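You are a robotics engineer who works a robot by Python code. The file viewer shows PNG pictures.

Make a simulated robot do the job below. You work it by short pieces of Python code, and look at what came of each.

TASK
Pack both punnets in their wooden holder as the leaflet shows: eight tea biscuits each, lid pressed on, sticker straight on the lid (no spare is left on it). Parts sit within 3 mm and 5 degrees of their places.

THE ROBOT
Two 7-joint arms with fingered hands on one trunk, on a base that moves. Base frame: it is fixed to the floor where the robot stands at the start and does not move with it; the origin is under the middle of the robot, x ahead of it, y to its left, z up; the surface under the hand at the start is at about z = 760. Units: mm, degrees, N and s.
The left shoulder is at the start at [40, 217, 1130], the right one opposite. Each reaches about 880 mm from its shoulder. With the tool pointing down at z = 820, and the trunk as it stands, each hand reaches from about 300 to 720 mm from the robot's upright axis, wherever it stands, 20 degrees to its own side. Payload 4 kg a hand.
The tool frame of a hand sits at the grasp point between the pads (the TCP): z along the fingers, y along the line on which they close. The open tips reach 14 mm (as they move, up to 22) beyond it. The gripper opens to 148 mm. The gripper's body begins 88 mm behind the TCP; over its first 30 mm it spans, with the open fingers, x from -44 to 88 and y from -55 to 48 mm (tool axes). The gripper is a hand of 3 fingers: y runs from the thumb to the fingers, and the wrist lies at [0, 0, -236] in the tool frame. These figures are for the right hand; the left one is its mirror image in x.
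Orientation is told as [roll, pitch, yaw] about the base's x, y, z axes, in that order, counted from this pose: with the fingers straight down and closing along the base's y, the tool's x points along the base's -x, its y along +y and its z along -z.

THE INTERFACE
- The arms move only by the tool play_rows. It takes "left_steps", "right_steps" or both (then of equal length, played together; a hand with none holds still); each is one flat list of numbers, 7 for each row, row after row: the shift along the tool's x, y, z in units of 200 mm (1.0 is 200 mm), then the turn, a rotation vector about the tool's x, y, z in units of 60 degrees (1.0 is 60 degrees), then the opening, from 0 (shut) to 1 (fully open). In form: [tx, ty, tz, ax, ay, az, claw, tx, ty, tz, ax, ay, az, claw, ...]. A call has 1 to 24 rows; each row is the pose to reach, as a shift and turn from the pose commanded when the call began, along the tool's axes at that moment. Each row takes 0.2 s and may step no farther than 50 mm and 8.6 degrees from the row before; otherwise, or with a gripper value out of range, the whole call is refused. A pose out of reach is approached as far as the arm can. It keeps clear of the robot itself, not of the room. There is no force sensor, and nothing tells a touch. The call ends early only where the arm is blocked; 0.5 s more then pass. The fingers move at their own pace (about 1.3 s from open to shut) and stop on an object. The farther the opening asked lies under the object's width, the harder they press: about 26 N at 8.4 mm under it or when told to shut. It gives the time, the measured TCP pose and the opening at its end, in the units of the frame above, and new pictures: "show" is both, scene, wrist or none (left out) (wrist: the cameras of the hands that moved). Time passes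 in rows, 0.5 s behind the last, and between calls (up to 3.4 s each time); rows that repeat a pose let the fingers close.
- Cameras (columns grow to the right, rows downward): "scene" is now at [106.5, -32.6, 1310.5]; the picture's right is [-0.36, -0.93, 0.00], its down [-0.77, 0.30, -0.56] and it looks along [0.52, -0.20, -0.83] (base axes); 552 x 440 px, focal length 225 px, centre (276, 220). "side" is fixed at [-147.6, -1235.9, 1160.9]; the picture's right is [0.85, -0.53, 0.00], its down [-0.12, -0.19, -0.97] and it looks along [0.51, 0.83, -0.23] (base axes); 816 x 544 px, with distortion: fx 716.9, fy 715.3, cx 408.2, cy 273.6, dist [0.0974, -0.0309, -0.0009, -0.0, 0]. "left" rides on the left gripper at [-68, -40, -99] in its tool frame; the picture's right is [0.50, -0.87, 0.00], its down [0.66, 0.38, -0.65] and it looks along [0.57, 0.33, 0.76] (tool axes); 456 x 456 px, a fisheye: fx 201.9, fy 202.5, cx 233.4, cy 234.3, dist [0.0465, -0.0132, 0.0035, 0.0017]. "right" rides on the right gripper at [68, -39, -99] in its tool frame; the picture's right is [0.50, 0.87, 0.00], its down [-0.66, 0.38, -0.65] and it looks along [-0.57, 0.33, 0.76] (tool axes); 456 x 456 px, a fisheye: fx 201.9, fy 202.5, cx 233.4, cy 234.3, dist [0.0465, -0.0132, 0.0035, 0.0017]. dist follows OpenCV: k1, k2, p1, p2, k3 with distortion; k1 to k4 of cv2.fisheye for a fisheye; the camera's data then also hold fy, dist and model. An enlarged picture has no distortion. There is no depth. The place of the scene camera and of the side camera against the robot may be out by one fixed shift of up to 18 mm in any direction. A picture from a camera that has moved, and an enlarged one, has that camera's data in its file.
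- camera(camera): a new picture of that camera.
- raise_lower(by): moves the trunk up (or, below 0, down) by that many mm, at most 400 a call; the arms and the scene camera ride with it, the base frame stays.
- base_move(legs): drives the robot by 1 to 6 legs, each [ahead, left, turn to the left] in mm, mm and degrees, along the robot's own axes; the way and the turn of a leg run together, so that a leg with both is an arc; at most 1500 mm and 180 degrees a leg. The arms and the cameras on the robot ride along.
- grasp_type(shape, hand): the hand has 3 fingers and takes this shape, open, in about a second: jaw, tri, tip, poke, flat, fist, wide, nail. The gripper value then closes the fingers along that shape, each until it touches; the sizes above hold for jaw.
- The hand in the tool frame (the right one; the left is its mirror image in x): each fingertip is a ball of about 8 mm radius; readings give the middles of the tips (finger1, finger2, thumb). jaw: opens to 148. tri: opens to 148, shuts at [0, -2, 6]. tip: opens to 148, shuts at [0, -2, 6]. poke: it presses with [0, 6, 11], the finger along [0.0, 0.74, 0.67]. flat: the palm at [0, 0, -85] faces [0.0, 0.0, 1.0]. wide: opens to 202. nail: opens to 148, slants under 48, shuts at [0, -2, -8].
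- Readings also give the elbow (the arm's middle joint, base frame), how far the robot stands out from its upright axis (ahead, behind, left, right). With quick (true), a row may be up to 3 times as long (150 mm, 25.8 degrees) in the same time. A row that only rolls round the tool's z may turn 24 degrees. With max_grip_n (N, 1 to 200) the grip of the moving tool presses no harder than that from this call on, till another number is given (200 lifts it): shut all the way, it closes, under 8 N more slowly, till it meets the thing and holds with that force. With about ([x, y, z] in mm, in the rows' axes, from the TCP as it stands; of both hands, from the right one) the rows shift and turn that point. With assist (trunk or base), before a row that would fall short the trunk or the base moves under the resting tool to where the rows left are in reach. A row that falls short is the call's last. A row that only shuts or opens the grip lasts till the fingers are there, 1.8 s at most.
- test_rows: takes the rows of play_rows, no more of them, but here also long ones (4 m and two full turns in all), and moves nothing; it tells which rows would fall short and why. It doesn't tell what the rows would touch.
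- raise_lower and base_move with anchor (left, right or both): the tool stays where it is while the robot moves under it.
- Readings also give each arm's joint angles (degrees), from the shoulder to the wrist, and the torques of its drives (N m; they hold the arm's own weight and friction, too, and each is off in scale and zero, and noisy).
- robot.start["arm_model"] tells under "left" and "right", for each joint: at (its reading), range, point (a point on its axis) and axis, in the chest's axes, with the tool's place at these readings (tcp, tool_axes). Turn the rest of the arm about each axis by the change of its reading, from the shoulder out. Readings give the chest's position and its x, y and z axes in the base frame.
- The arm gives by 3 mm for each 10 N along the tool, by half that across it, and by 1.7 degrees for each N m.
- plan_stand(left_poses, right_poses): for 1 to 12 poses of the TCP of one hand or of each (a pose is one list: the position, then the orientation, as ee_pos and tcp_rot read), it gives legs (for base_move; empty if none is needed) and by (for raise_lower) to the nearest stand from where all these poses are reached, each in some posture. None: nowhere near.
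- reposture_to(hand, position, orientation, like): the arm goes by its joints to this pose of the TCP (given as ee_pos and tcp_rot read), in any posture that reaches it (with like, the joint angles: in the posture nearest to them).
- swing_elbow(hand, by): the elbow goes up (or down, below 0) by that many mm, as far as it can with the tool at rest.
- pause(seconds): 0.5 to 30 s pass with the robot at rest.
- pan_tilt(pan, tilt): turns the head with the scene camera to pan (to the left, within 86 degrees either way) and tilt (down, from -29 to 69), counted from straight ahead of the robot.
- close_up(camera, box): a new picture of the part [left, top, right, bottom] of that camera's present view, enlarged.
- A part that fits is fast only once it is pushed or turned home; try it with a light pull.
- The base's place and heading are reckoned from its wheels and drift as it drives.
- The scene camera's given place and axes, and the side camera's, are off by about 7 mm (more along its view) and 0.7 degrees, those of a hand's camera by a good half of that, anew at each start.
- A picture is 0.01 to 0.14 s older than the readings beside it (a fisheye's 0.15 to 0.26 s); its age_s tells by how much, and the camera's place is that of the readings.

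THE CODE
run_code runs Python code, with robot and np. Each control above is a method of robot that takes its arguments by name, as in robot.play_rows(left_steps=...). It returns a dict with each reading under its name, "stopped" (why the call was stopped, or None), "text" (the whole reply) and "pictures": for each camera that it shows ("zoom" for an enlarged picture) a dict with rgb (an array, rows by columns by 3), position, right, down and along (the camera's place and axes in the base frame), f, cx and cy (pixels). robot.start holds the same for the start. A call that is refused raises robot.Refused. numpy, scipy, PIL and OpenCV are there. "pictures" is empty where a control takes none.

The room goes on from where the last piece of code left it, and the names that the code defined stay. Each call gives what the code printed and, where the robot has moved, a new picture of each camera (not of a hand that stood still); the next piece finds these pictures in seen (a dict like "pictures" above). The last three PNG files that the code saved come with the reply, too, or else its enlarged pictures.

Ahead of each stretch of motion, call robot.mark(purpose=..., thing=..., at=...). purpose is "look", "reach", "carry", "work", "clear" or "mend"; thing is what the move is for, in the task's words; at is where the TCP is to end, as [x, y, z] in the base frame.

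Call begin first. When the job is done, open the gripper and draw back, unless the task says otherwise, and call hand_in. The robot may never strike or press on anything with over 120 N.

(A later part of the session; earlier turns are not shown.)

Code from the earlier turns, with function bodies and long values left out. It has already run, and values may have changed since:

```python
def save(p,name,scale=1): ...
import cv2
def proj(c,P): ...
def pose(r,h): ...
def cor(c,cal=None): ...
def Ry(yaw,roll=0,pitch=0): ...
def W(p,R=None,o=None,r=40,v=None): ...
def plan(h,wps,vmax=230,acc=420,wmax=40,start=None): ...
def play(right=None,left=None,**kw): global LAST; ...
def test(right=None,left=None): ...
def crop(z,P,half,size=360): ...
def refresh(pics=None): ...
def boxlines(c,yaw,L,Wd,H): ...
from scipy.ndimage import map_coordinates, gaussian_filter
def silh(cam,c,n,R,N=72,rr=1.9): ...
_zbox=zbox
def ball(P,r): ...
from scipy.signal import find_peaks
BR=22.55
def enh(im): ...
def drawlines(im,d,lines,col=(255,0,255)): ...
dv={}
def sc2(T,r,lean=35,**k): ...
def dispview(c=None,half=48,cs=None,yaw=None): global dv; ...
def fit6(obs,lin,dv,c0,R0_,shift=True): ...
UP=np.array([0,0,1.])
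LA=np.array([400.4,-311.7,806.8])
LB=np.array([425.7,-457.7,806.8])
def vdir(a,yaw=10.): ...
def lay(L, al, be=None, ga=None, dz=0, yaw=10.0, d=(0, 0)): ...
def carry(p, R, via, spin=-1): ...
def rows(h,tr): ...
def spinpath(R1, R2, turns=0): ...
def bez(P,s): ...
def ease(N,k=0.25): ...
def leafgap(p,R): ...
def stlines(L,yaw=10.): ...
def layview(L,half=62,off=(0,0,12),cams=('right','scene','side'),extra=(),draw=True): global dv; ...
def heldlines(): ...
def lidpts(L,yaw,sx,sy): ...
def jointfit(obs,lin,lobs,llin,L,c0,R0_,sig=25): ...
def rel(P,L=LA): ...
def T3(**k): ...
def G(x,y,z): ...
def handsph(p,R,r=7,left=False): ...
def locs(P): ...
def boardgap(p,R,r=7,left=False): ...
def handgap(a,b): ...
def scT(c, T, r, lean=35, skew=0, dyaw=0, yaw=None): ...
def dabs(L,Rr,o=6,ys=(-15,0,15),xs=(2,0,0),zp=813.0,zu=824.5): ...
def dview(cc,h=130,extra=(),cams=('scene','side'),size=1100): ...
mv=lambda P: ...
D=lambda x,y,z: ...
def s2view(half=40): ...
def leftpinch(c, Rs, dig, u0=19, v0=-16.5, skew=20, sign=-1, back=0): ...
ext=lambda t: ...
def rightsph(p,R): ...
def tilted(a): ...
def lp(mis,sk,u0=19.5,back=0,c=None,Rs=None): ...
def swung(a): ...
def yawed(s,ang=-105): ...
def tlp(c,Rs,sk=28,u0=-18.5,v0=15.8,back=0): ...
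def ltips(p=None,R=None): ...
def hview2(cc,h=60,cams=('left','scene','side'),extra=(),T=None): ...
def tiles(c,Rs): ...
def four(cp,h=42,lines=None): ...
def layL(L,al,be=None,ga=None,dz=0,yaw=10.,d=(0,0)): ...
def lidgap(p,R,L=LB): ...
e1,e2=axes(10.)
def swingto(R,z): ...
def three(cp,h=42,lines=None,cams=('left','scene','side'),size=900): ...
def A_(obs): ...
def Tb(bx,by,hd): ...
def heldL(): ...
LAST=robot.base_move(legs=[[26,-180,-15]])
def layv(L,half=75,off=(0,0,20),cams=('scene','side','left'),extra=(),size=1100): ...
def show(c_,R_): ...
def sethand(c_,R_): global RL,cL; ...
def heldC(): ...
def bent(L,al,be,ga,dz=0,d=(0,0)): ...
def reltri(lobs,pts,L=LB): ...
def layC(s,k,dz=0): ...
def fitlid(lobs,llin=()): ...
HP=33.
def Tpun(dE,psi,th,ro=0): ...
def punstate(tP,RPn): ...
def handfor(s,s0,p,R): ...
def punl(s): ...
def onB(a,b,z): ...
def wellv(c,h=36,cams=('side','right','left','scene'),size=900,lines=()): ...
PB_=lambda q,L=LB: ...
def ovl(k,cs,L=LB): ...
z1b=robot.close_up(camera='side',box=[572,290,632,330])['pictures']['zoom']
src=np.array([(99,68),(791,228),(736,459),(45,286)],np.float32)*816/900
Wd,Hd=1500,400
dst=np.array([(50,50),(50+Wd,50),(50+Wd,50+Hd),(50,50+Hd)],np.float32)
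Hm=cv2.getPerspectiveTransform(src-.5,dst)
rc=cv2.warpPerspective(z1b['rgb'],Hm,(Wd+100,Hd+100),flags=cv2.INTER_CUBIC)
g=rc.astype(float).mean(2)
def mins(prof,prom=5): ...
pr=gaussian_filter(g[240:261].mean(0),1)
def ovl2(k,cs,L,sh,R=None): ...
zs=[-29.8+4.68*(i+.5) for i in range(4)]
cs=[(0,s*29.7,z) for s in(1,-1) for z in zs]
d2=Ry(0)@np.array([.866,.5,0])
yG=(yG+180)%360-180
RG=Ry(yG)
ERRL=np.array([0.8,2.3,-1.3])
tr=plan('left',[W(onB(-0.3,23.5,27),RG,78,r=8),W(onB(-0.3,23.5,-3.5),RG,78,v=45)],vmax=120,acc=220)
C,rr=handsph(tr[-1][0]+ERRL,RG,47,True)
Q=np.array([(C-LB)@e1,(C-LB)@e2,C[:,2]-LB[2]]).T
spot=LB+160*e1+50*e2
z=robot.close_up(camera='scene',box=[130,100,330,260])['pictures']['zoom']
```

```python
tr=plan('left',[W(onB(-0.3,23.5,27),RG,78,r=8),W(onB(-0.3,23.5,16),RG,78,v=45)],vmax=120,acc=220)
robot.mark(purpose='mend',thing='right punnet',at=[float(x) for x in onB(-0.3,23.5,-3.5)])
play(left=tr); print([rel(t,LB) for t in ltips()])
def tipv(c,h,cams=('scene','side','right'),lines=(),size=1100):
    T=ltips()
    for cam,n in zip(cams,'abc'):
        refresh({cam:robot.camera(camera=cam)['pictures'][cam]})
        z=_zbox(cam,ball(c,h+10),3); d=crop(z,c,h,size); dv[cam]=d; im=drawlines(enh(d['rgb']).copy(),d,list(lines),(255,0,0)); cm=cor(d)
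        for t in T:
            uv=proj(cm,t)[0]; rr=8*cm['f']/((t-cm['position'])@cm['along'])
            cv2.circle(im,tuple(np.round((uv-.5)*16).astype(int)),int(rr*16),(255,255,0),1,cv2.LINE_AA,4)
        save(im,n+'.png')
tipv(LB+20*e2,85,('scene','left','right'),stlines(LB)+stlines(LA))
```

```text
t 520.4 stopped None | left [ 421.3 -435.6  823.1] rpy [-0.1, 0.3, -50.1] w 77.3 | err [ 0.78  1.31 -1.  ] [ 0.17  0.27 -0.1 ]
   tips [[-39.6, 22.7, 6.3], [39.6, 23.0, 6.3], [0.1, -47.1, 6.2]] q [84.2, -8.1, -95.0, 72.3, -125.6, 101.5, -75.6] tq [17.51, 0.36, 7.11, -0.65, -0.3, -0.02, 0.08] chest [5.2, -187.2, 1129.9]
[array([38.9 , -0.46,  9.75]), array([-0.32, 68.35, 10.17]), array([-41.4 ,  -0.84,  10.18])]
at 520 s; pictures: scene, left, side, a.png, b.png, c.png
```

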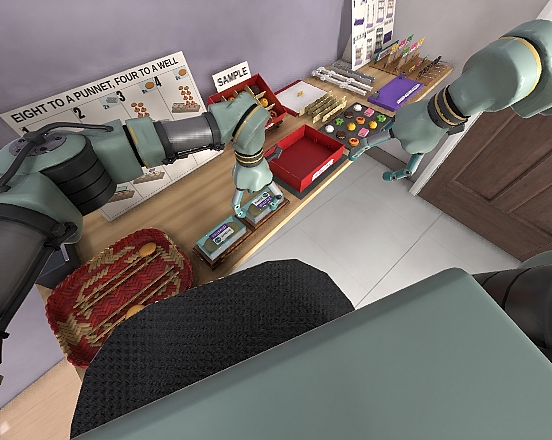

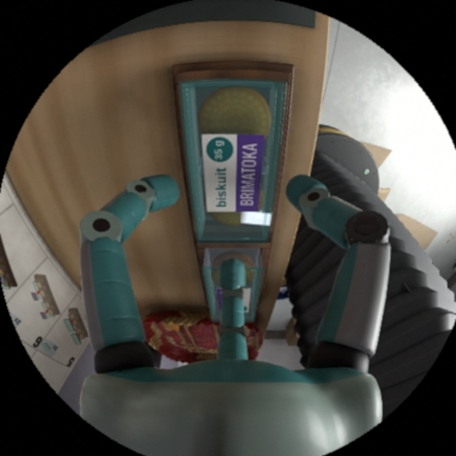

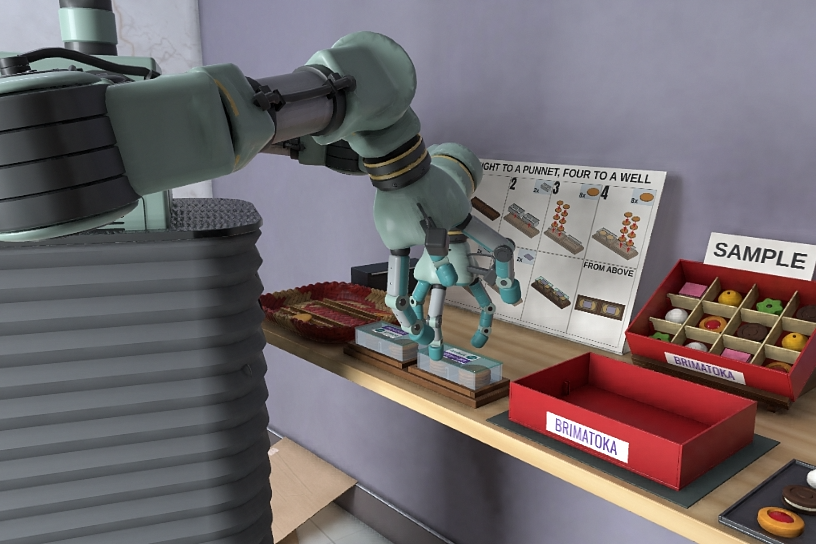

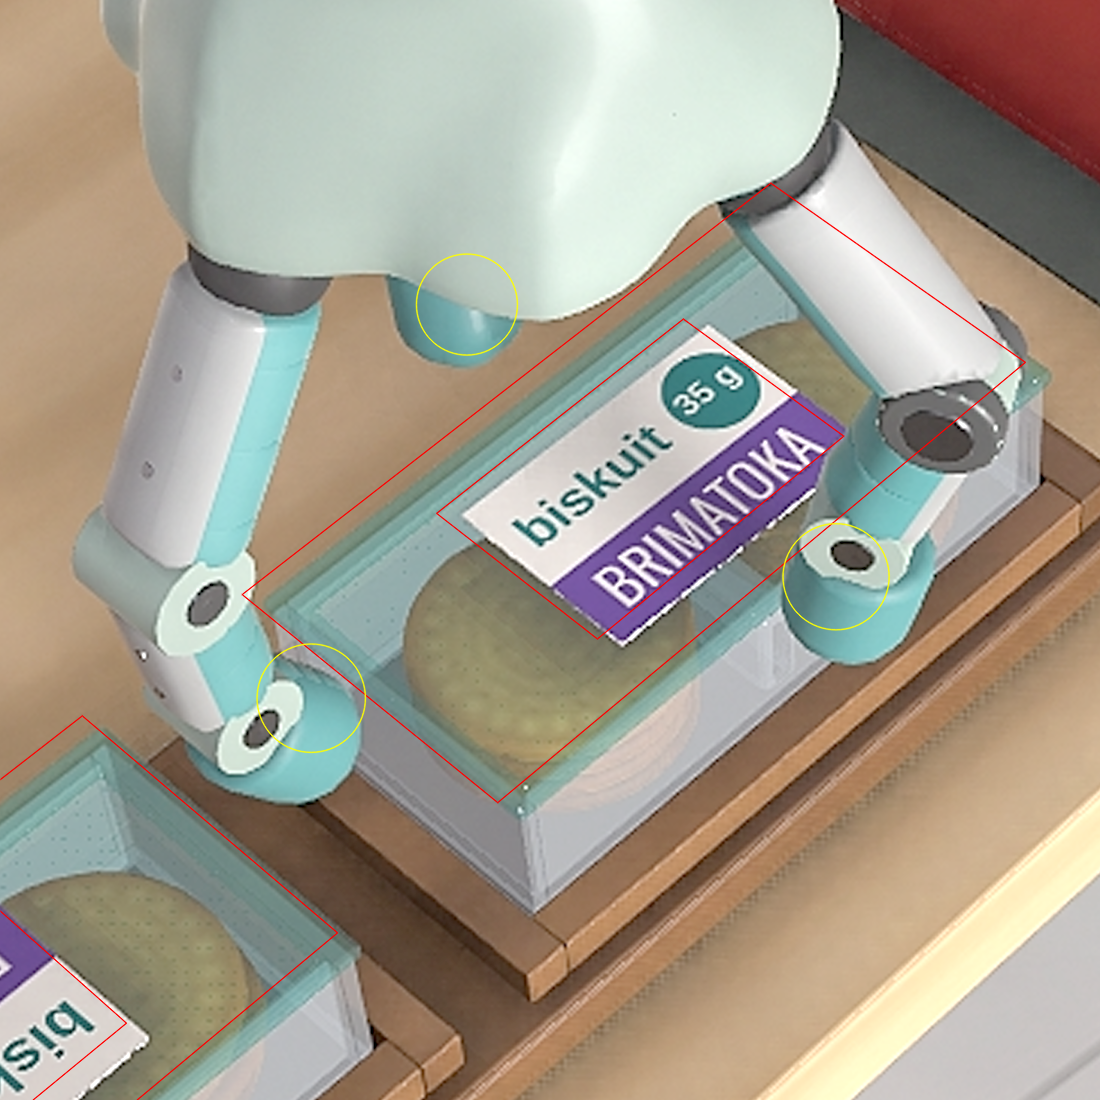

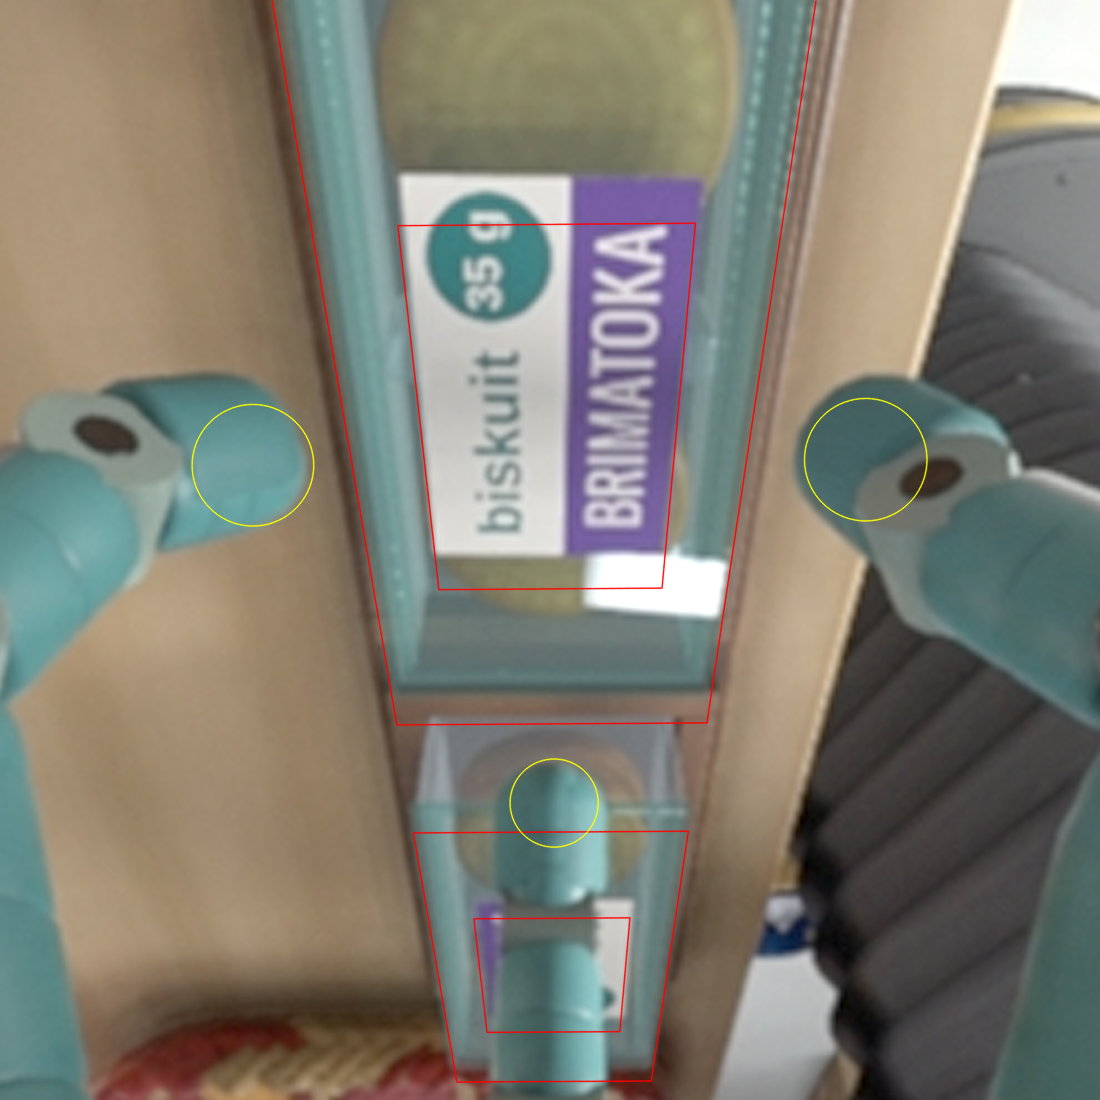

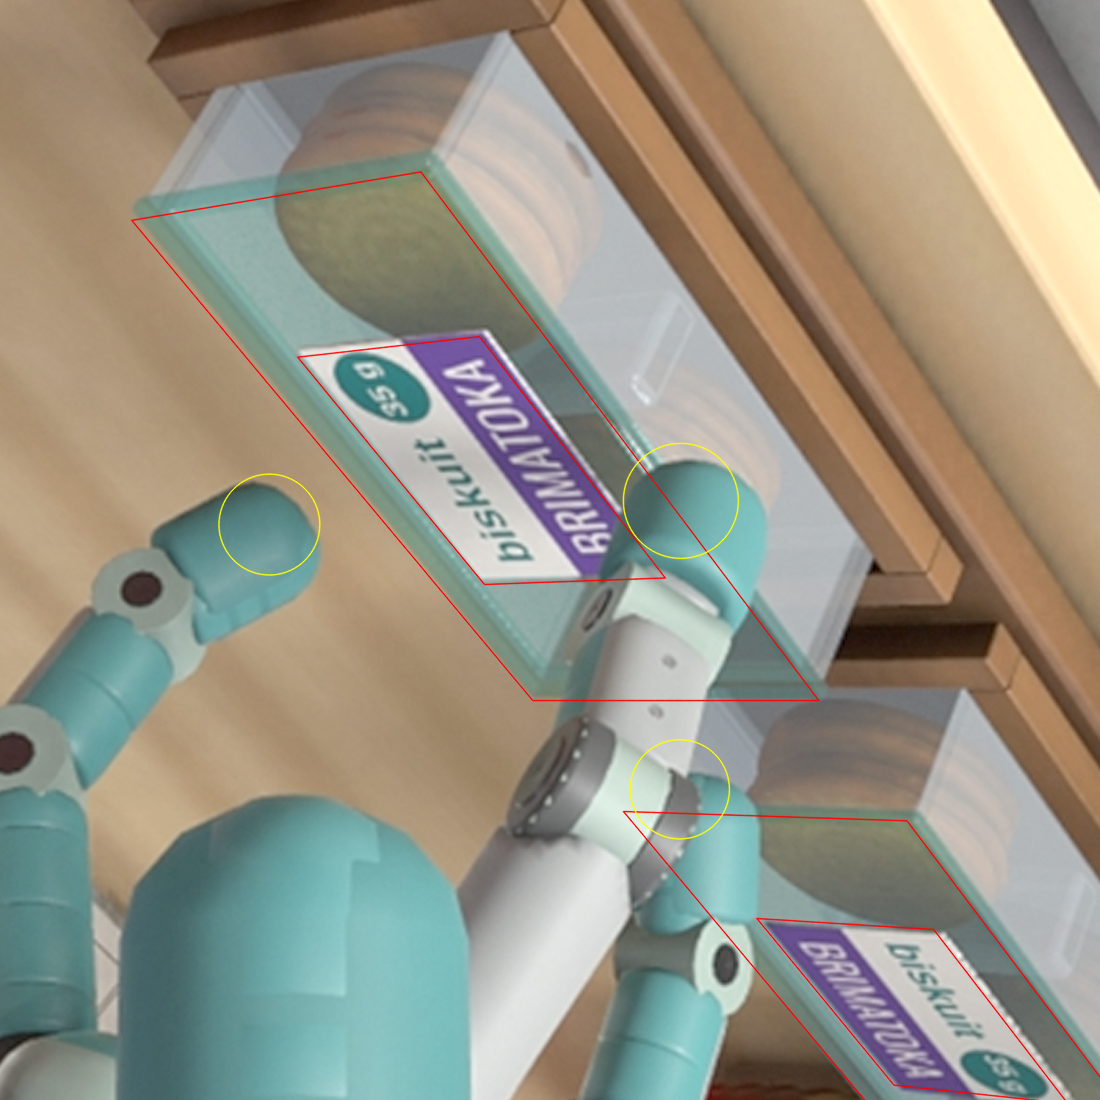

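```python
def topview(c,h=75,size=1300,name='a.png'):
    refresh({'left':robot.camera(camera='left')['pictures']['left']})
    z=_zbox('left',ball(c,h),3); d=crop(z,c,h,size); dv['left']=d; save(enh(d['rgb']),name); return d
d=topview(LB-32*e2-10*UP,42,1100,'a.png'); dR_=d
d=topview(LB+22*e2-10*UP,42,1100,'b.png'); dL_=d
print(rel(cor(d)['position'],LB))
```

```text
[ -0.62 -59.   115.09]
at 520 s; pictures: a.png, b.png
```

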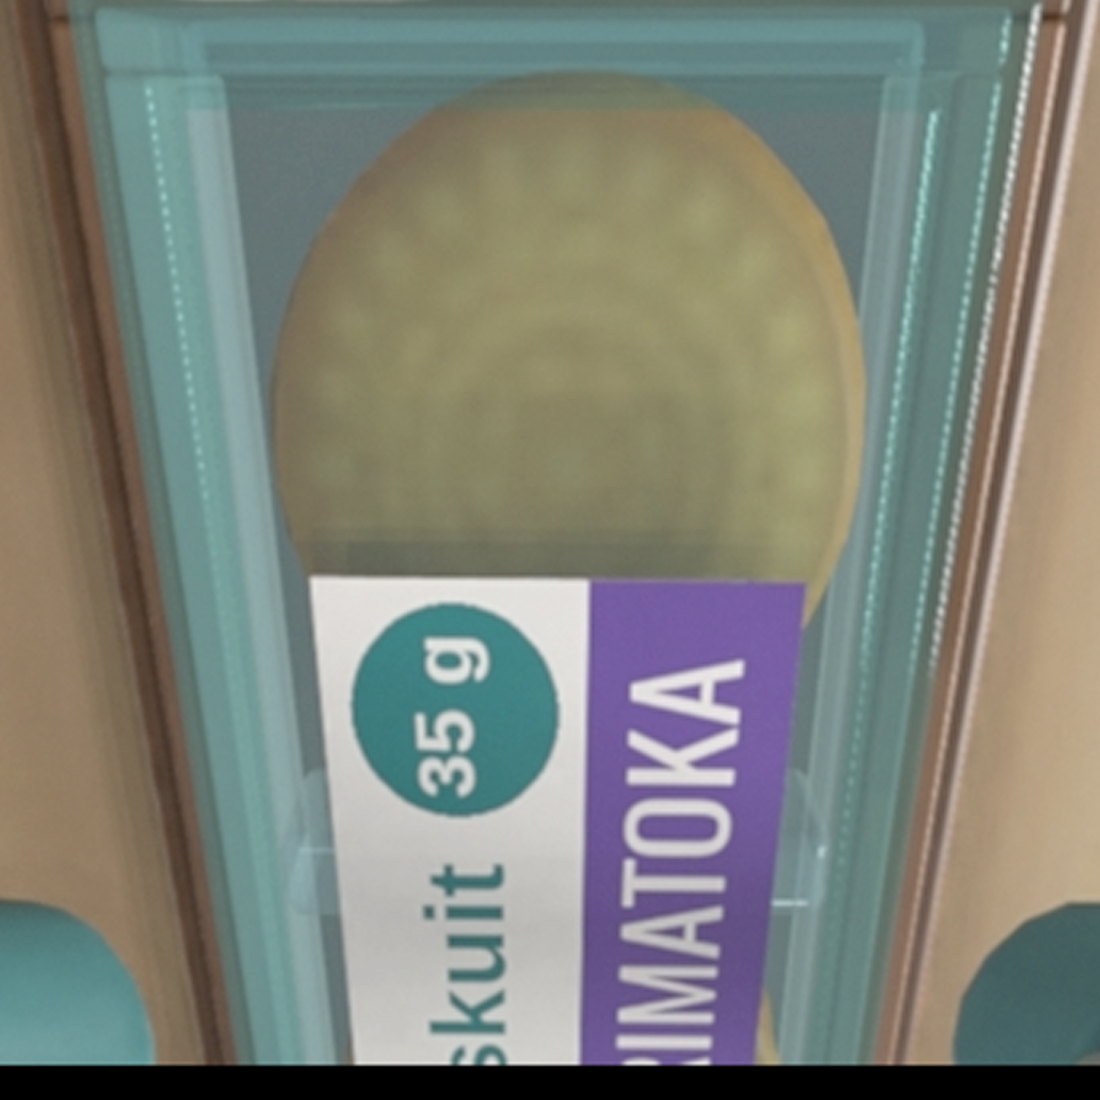

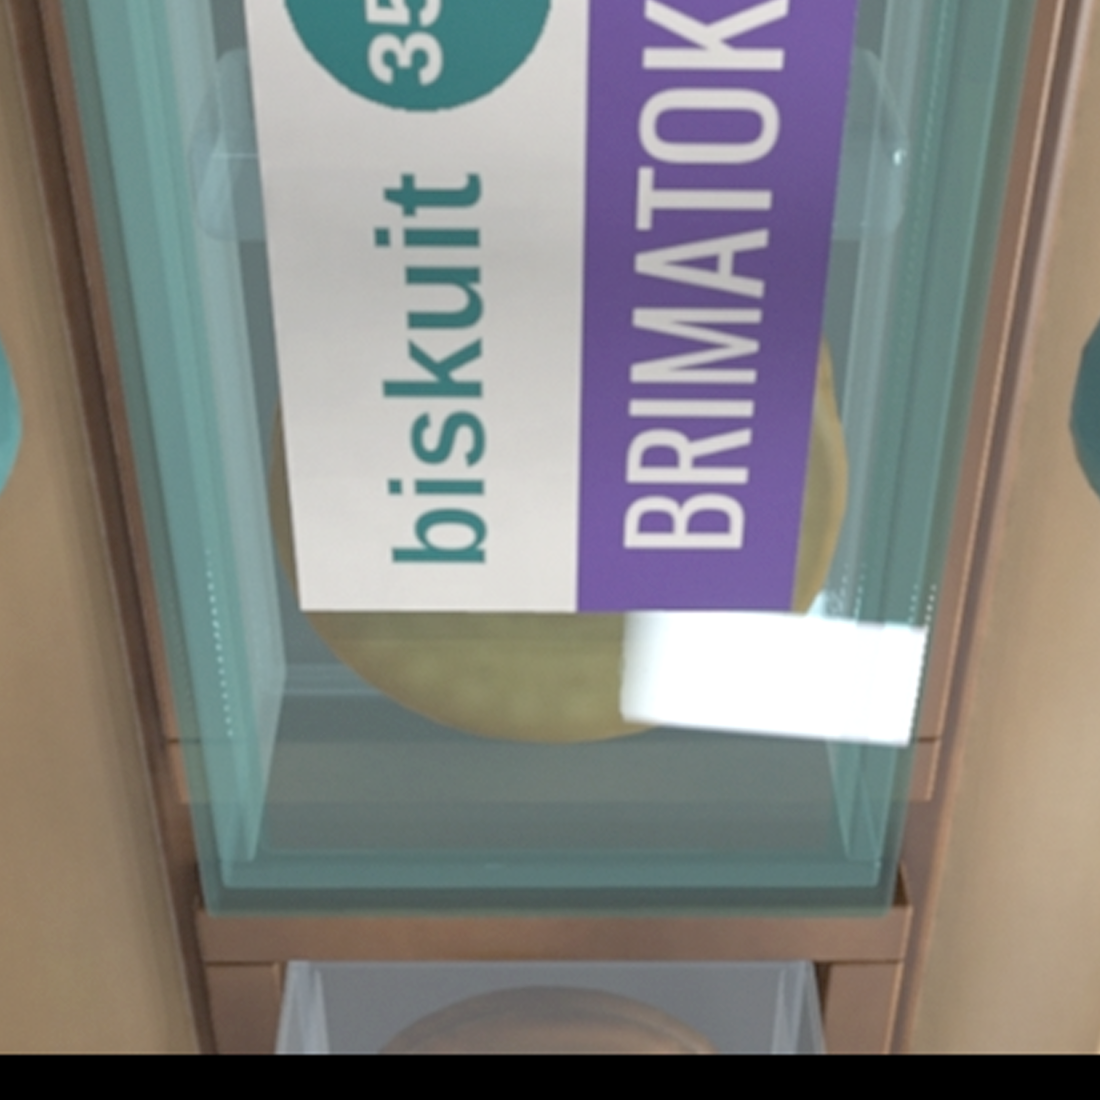

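```python
d=topview(LB-42*e2-5*UP,50,1300,'a.png'); dT_=d
z=_zbox('side',ball(LB+74*e2-30*UP,175),3); dS_=crop(z,LB+74*e2-30*UP,150,1800); im=enh(dS_['rgb'])[550:1450].copy(); save(im,'b.png')
sub=rc[80:420,80:480]; save(cv2.resize(enh(sub),None,fx=3,fy=3,interpolation=cv2.INTER_CUBIC),'c.png')
```

```text
at 520 s; pictures: a.png, b.png, c.png
```

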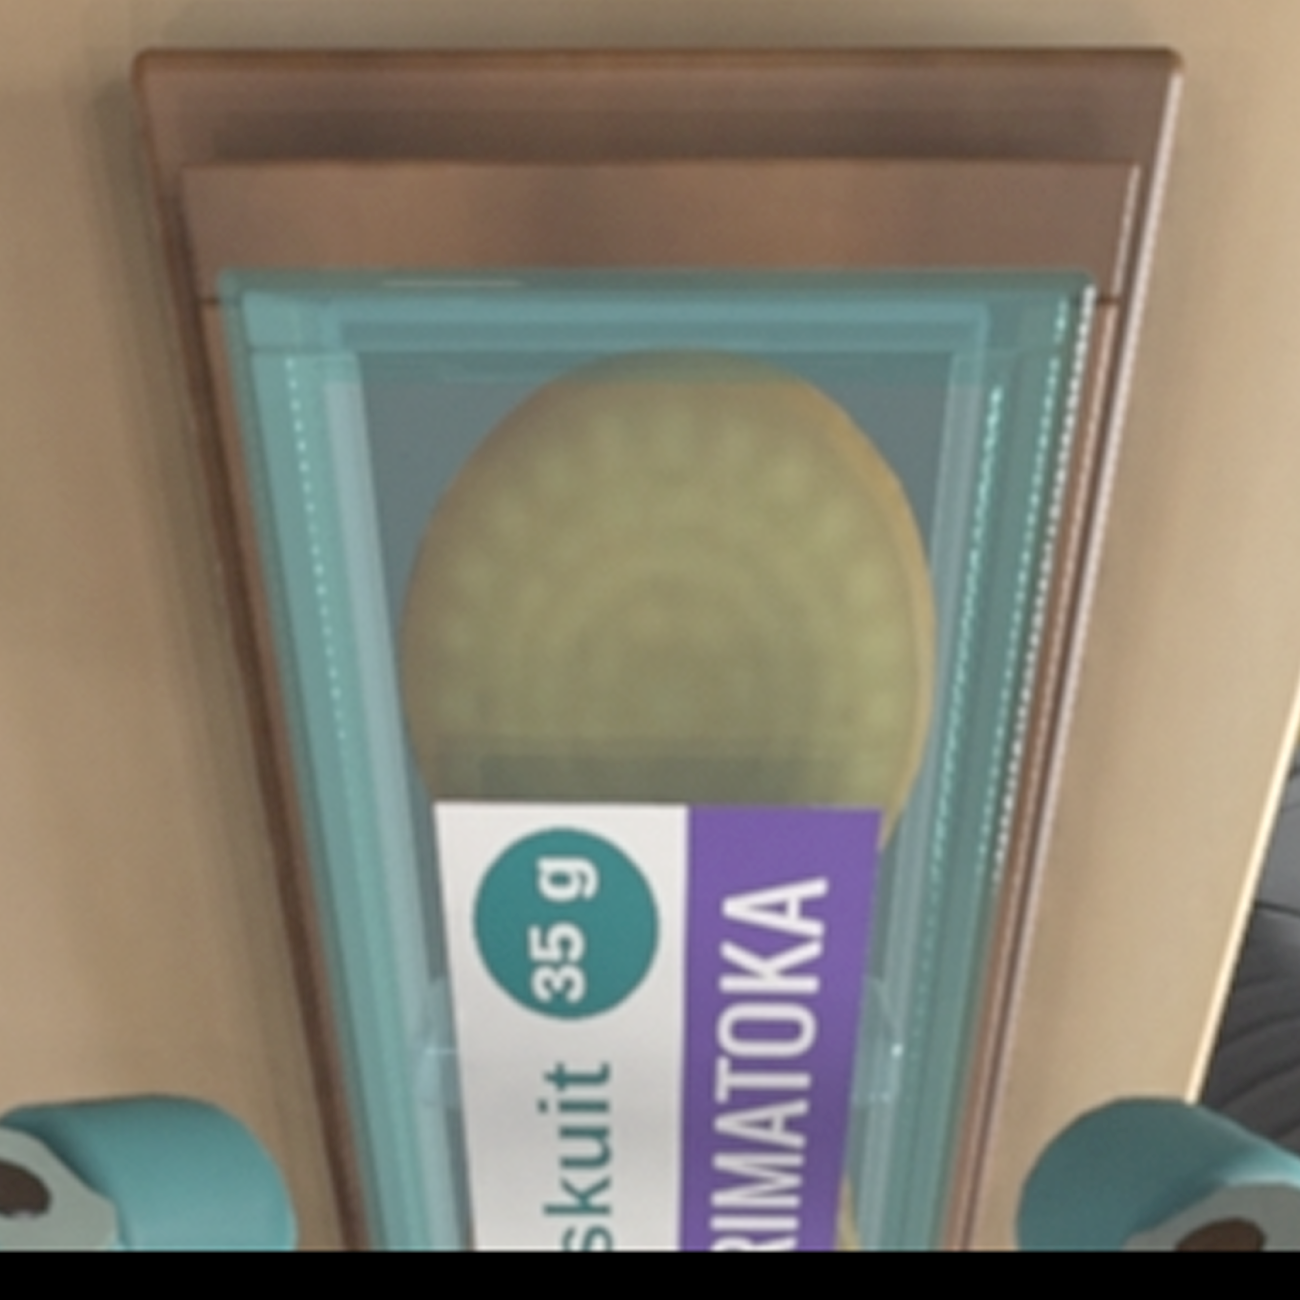

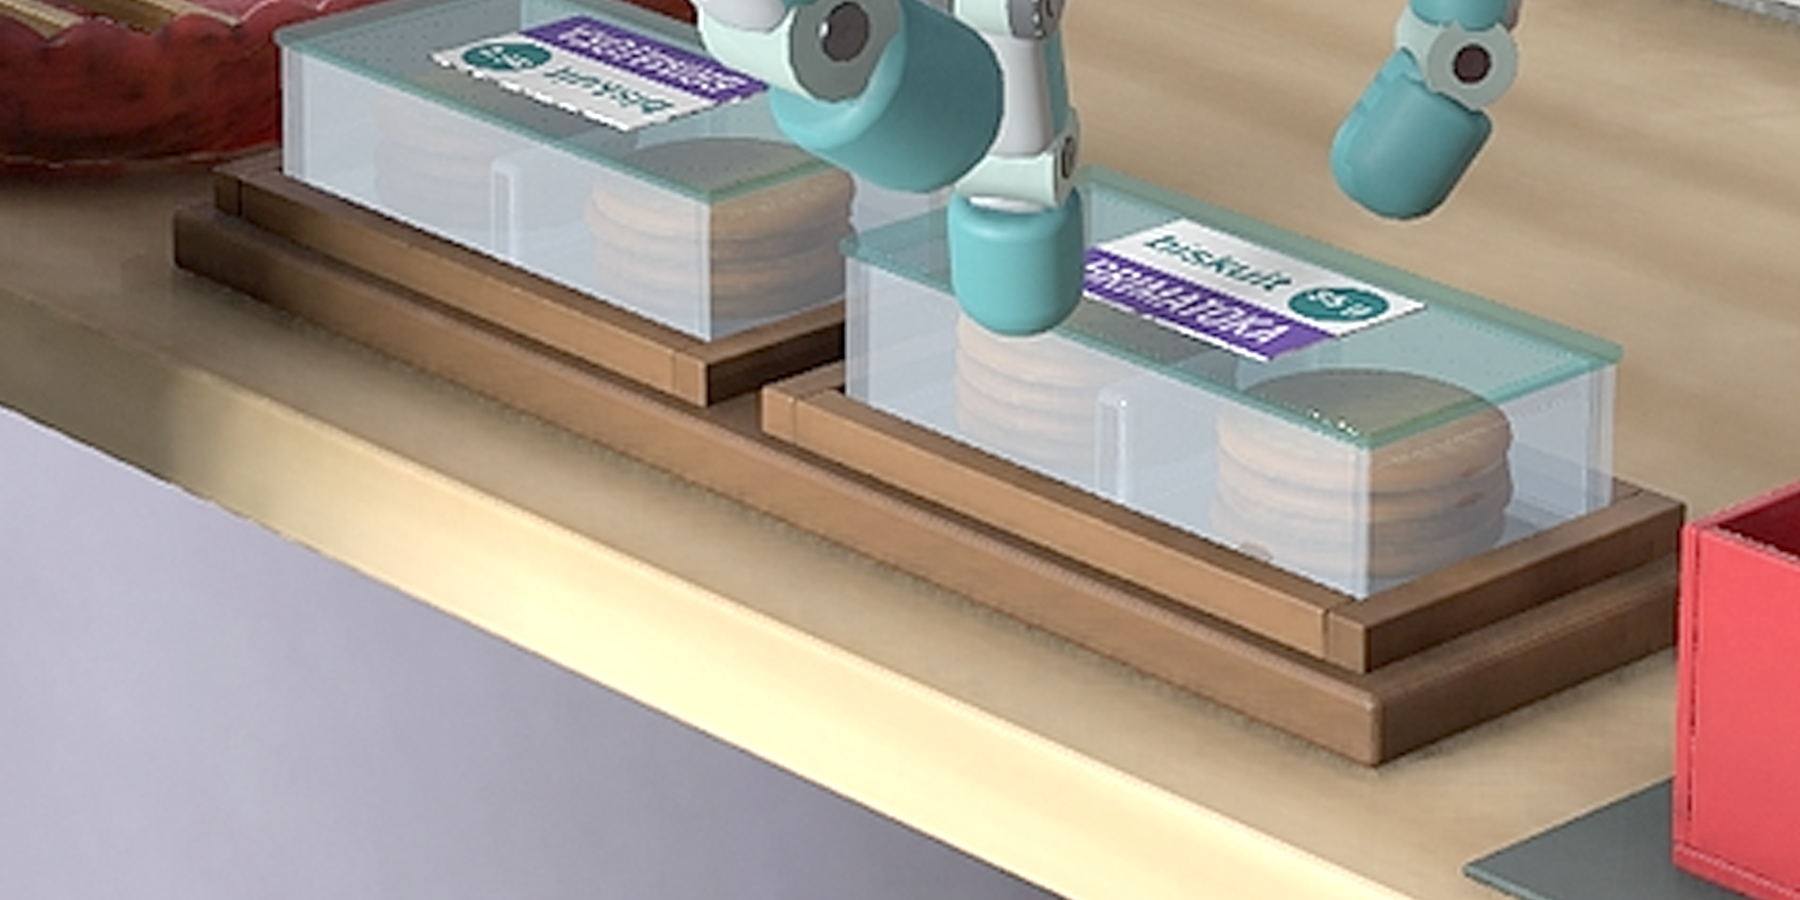

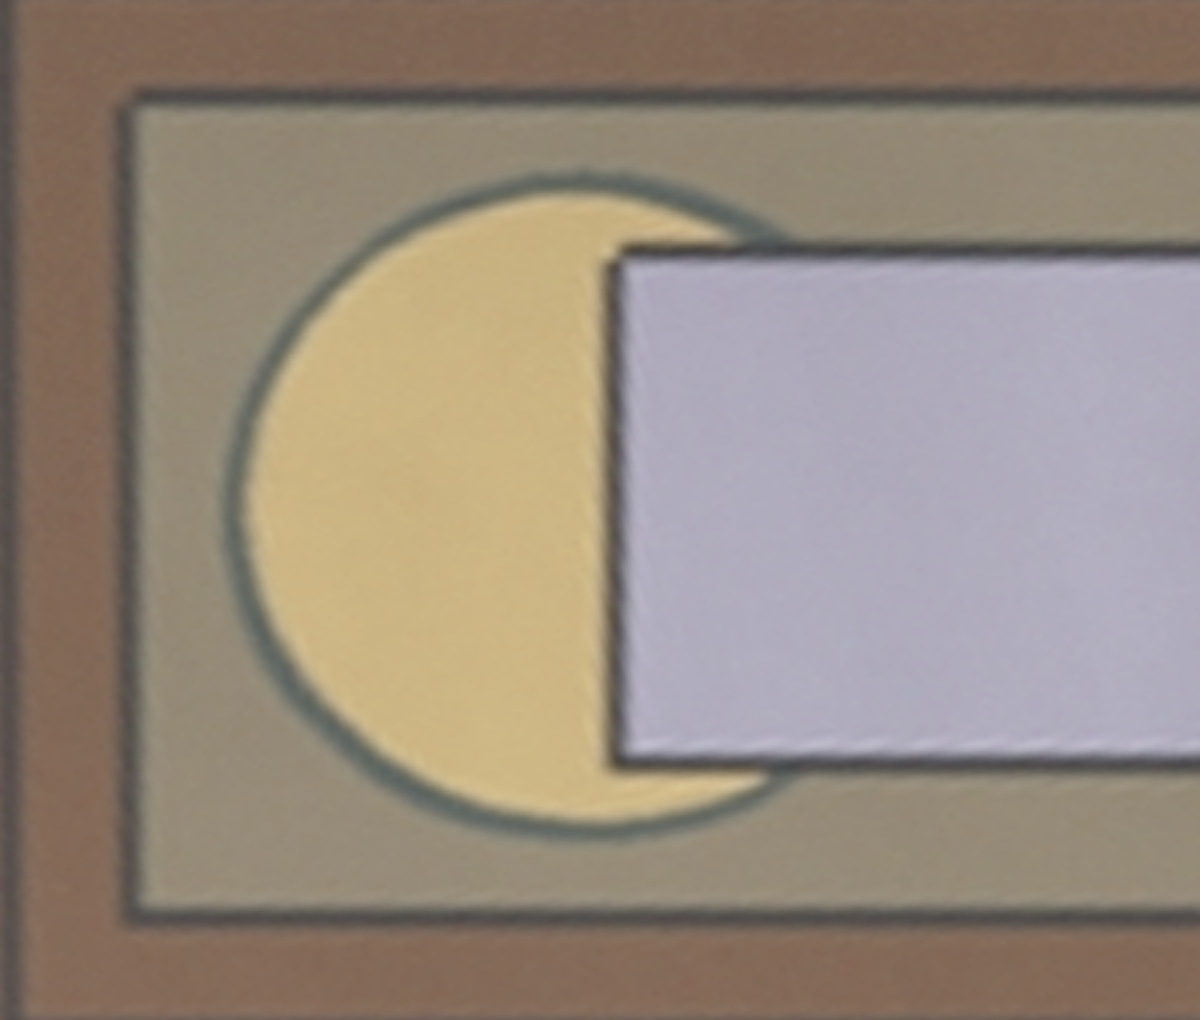

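```python
ERRL=np.array([0.78,1.31,-1.0])+1.4*e1+3.3*e2
pg=onB(-0.2,23.8,-3.5)
tr=plan('left',[W(onB(-0.2,24,10),RG,78,r=3),W(pg,RG,78)],vmax=45,acc=150)+[(pg,RG,o) for o in(72,66,58,58)]
robot.mark(purpose='mend',thing='right punnet',at=[float(x) for x in pg])
play(left=tr,max_grip_n=8); print([rel(t,LB) for t in ltips()])
layv(LB,85,(0,10,-5),('scene','side','left'))
```

```text
t 522.9 stopped None | left [ 420.6 -436.2  803.5] rpy [-0.2, 0.2, -50.3] w 63.2 | err [ 0.82  2.9  -0.8 ] [ 0.03  0.28 -0.3 ]
   tips [[-33.6, 20.2, 4.9], [33.5, 19.4, 5.0], [-0.1, -38.6, 4.7]] q [82.2, -8.6, -96.1, 71.0, -126.3, 99.6, -75.3] tq [18.73, 0.56, 7.68, -0.19, -0.15, -0.15, -0.07] chest [5.2, -187.1, 1129.9]
[array([32.88,  2.89, -8.39]), array([-1.06, 60.78, -8.25]), array([-34.79,   2.85,  -7.87])]
at 523 s; pictures: scene, left, side, a.png, b.png, c.png
```

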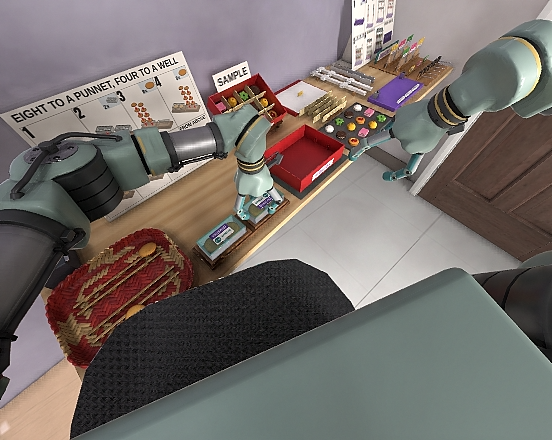

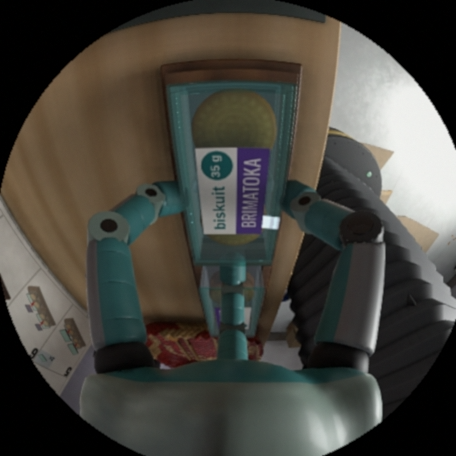

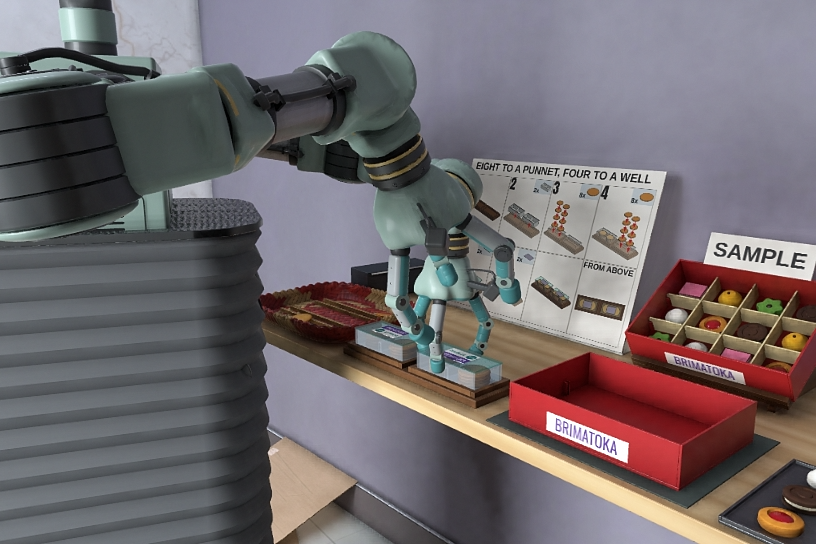

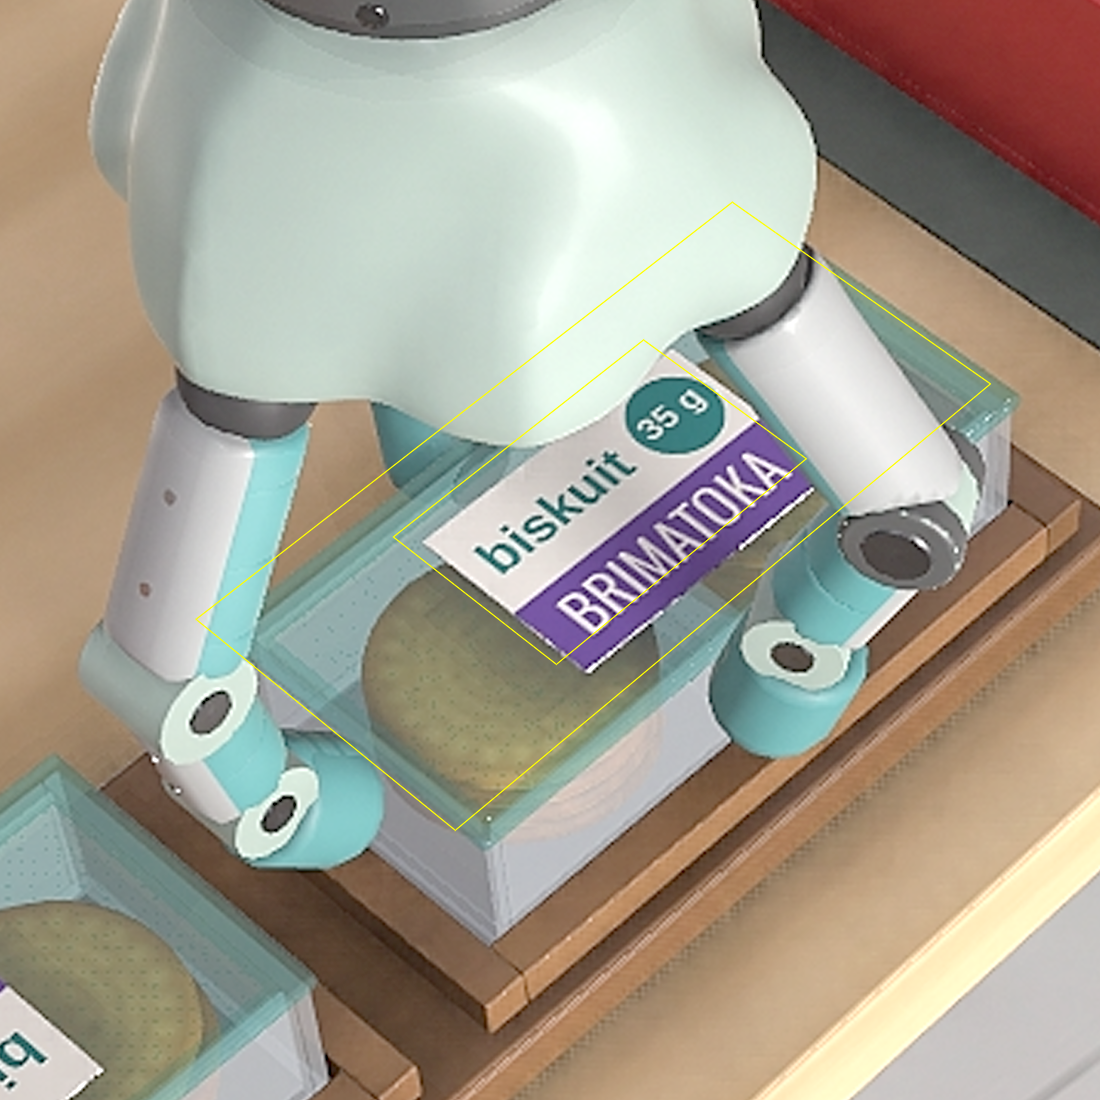

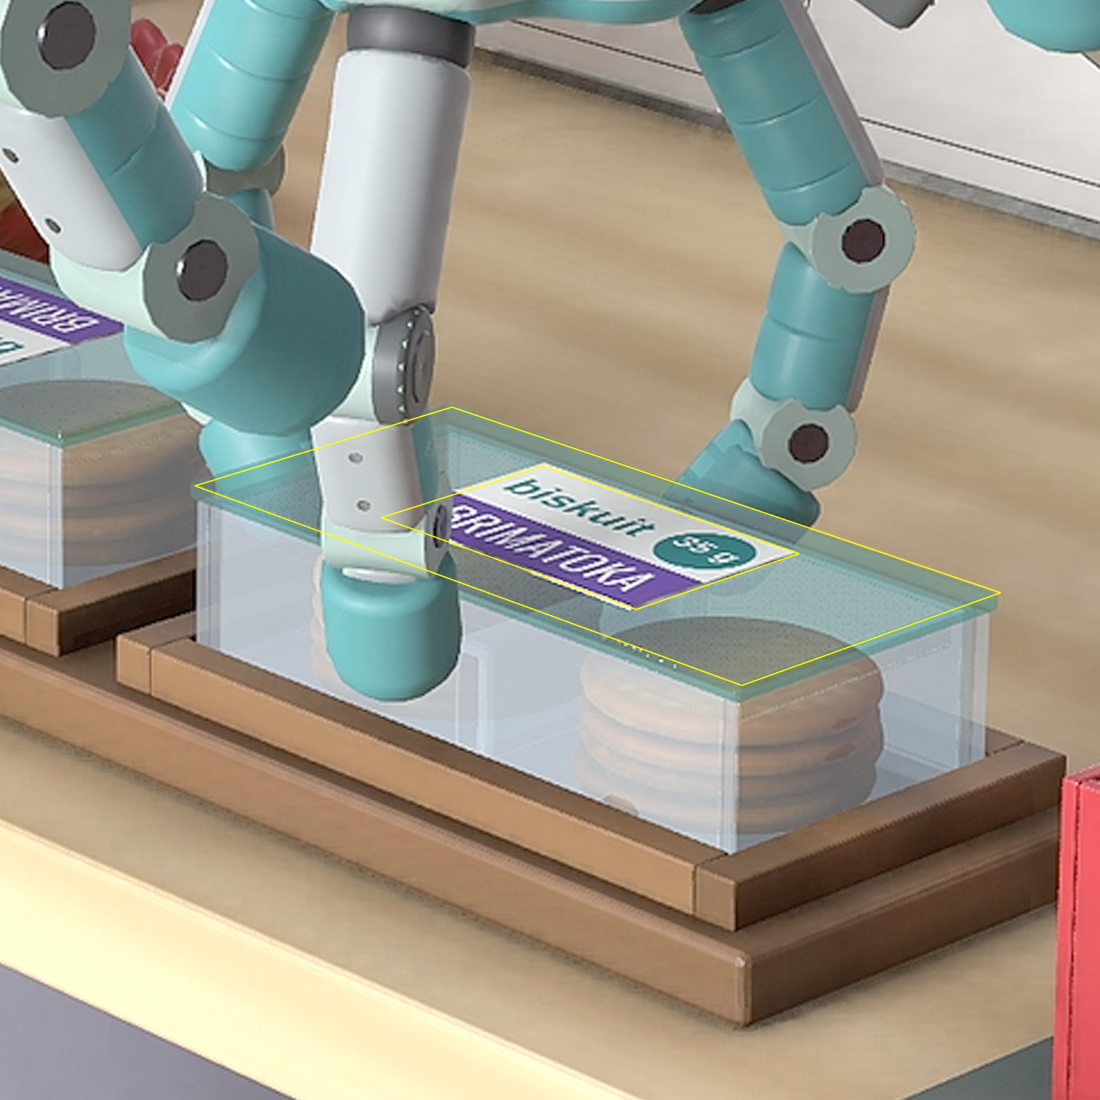

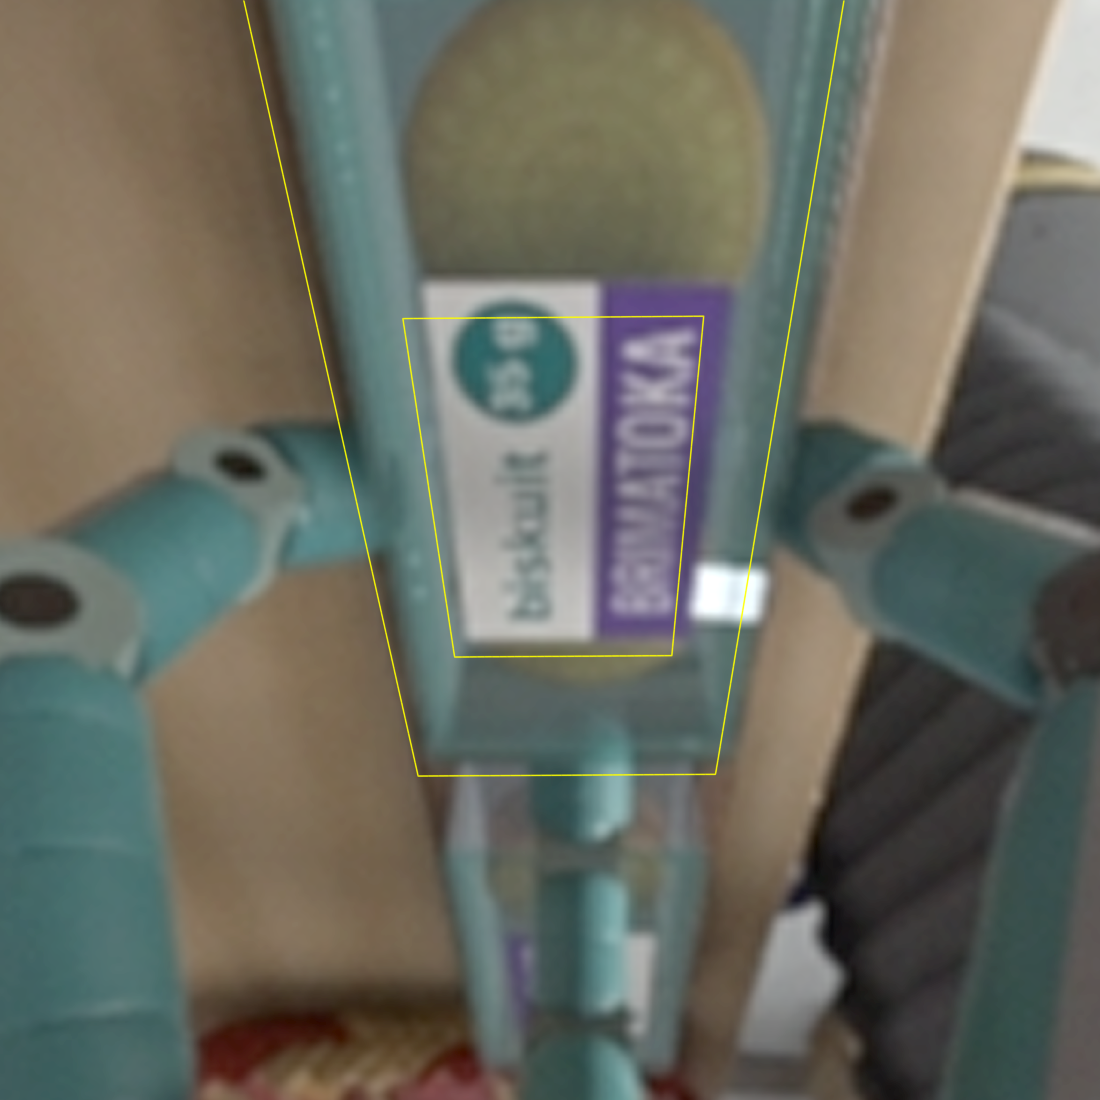

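```python
camref=robot.camera(camera='left')['pictures']['left']['rgb'].copy(); readref=pose(LAST,'left')
off=160*e1+50*e2; ps=pg+off-11.6*UP
tr=plan('left',[W(pg+18*UP,RG,58,r=5,v=35),W(pg+85*e1+20*UP,RG,58,r=30),W(pg+off+8*UP,RG,58,r=12),W(ps,RG,58,v=25)],vmax=130,acc=220); test(left=tr)
robot.mark(purpose='mend',thing='right punnet',at=[float(x) for x in ps])
play(left=tr)
LT=LB+off-11.3*UP
layv(LT,95,(0,0,-10),('scene','side','right'),[boxlines(LT-HP*UP,10,114.2,55.2,0)[0]])
```

```text
16 rows: every row is in reach
left fingertips at the last pose, as now bent (base frame): [[606.0, -373.0, 786.0], [563.0, -323.0, 786.0], [540.0, -385.0, 786.0]]
t 526.8 stopped None | left [ 570.8 -360.4  791.3] rpy [0.0, 0.0, -50.2] w 63.2 | err [ 2.13  1.68 -1.4 ] [ 0.   0.  -0.2]
   tips [[-33.6, 19.6, 5.3], [32.4, 18.6, 4.2], [-0.3, -39.3, 6.2]] q [83.2, -1.3, -97.4, 50.8, -119.8, 95.8, -101.3] tq [22.04, 1.25, 6.72, -0.56, -0.08, 0.09, -0.06] chest [4.9, -185.9, 1123.8]
at 527 s; pictures: scene, left, side, a.png, b.png, c.png
```

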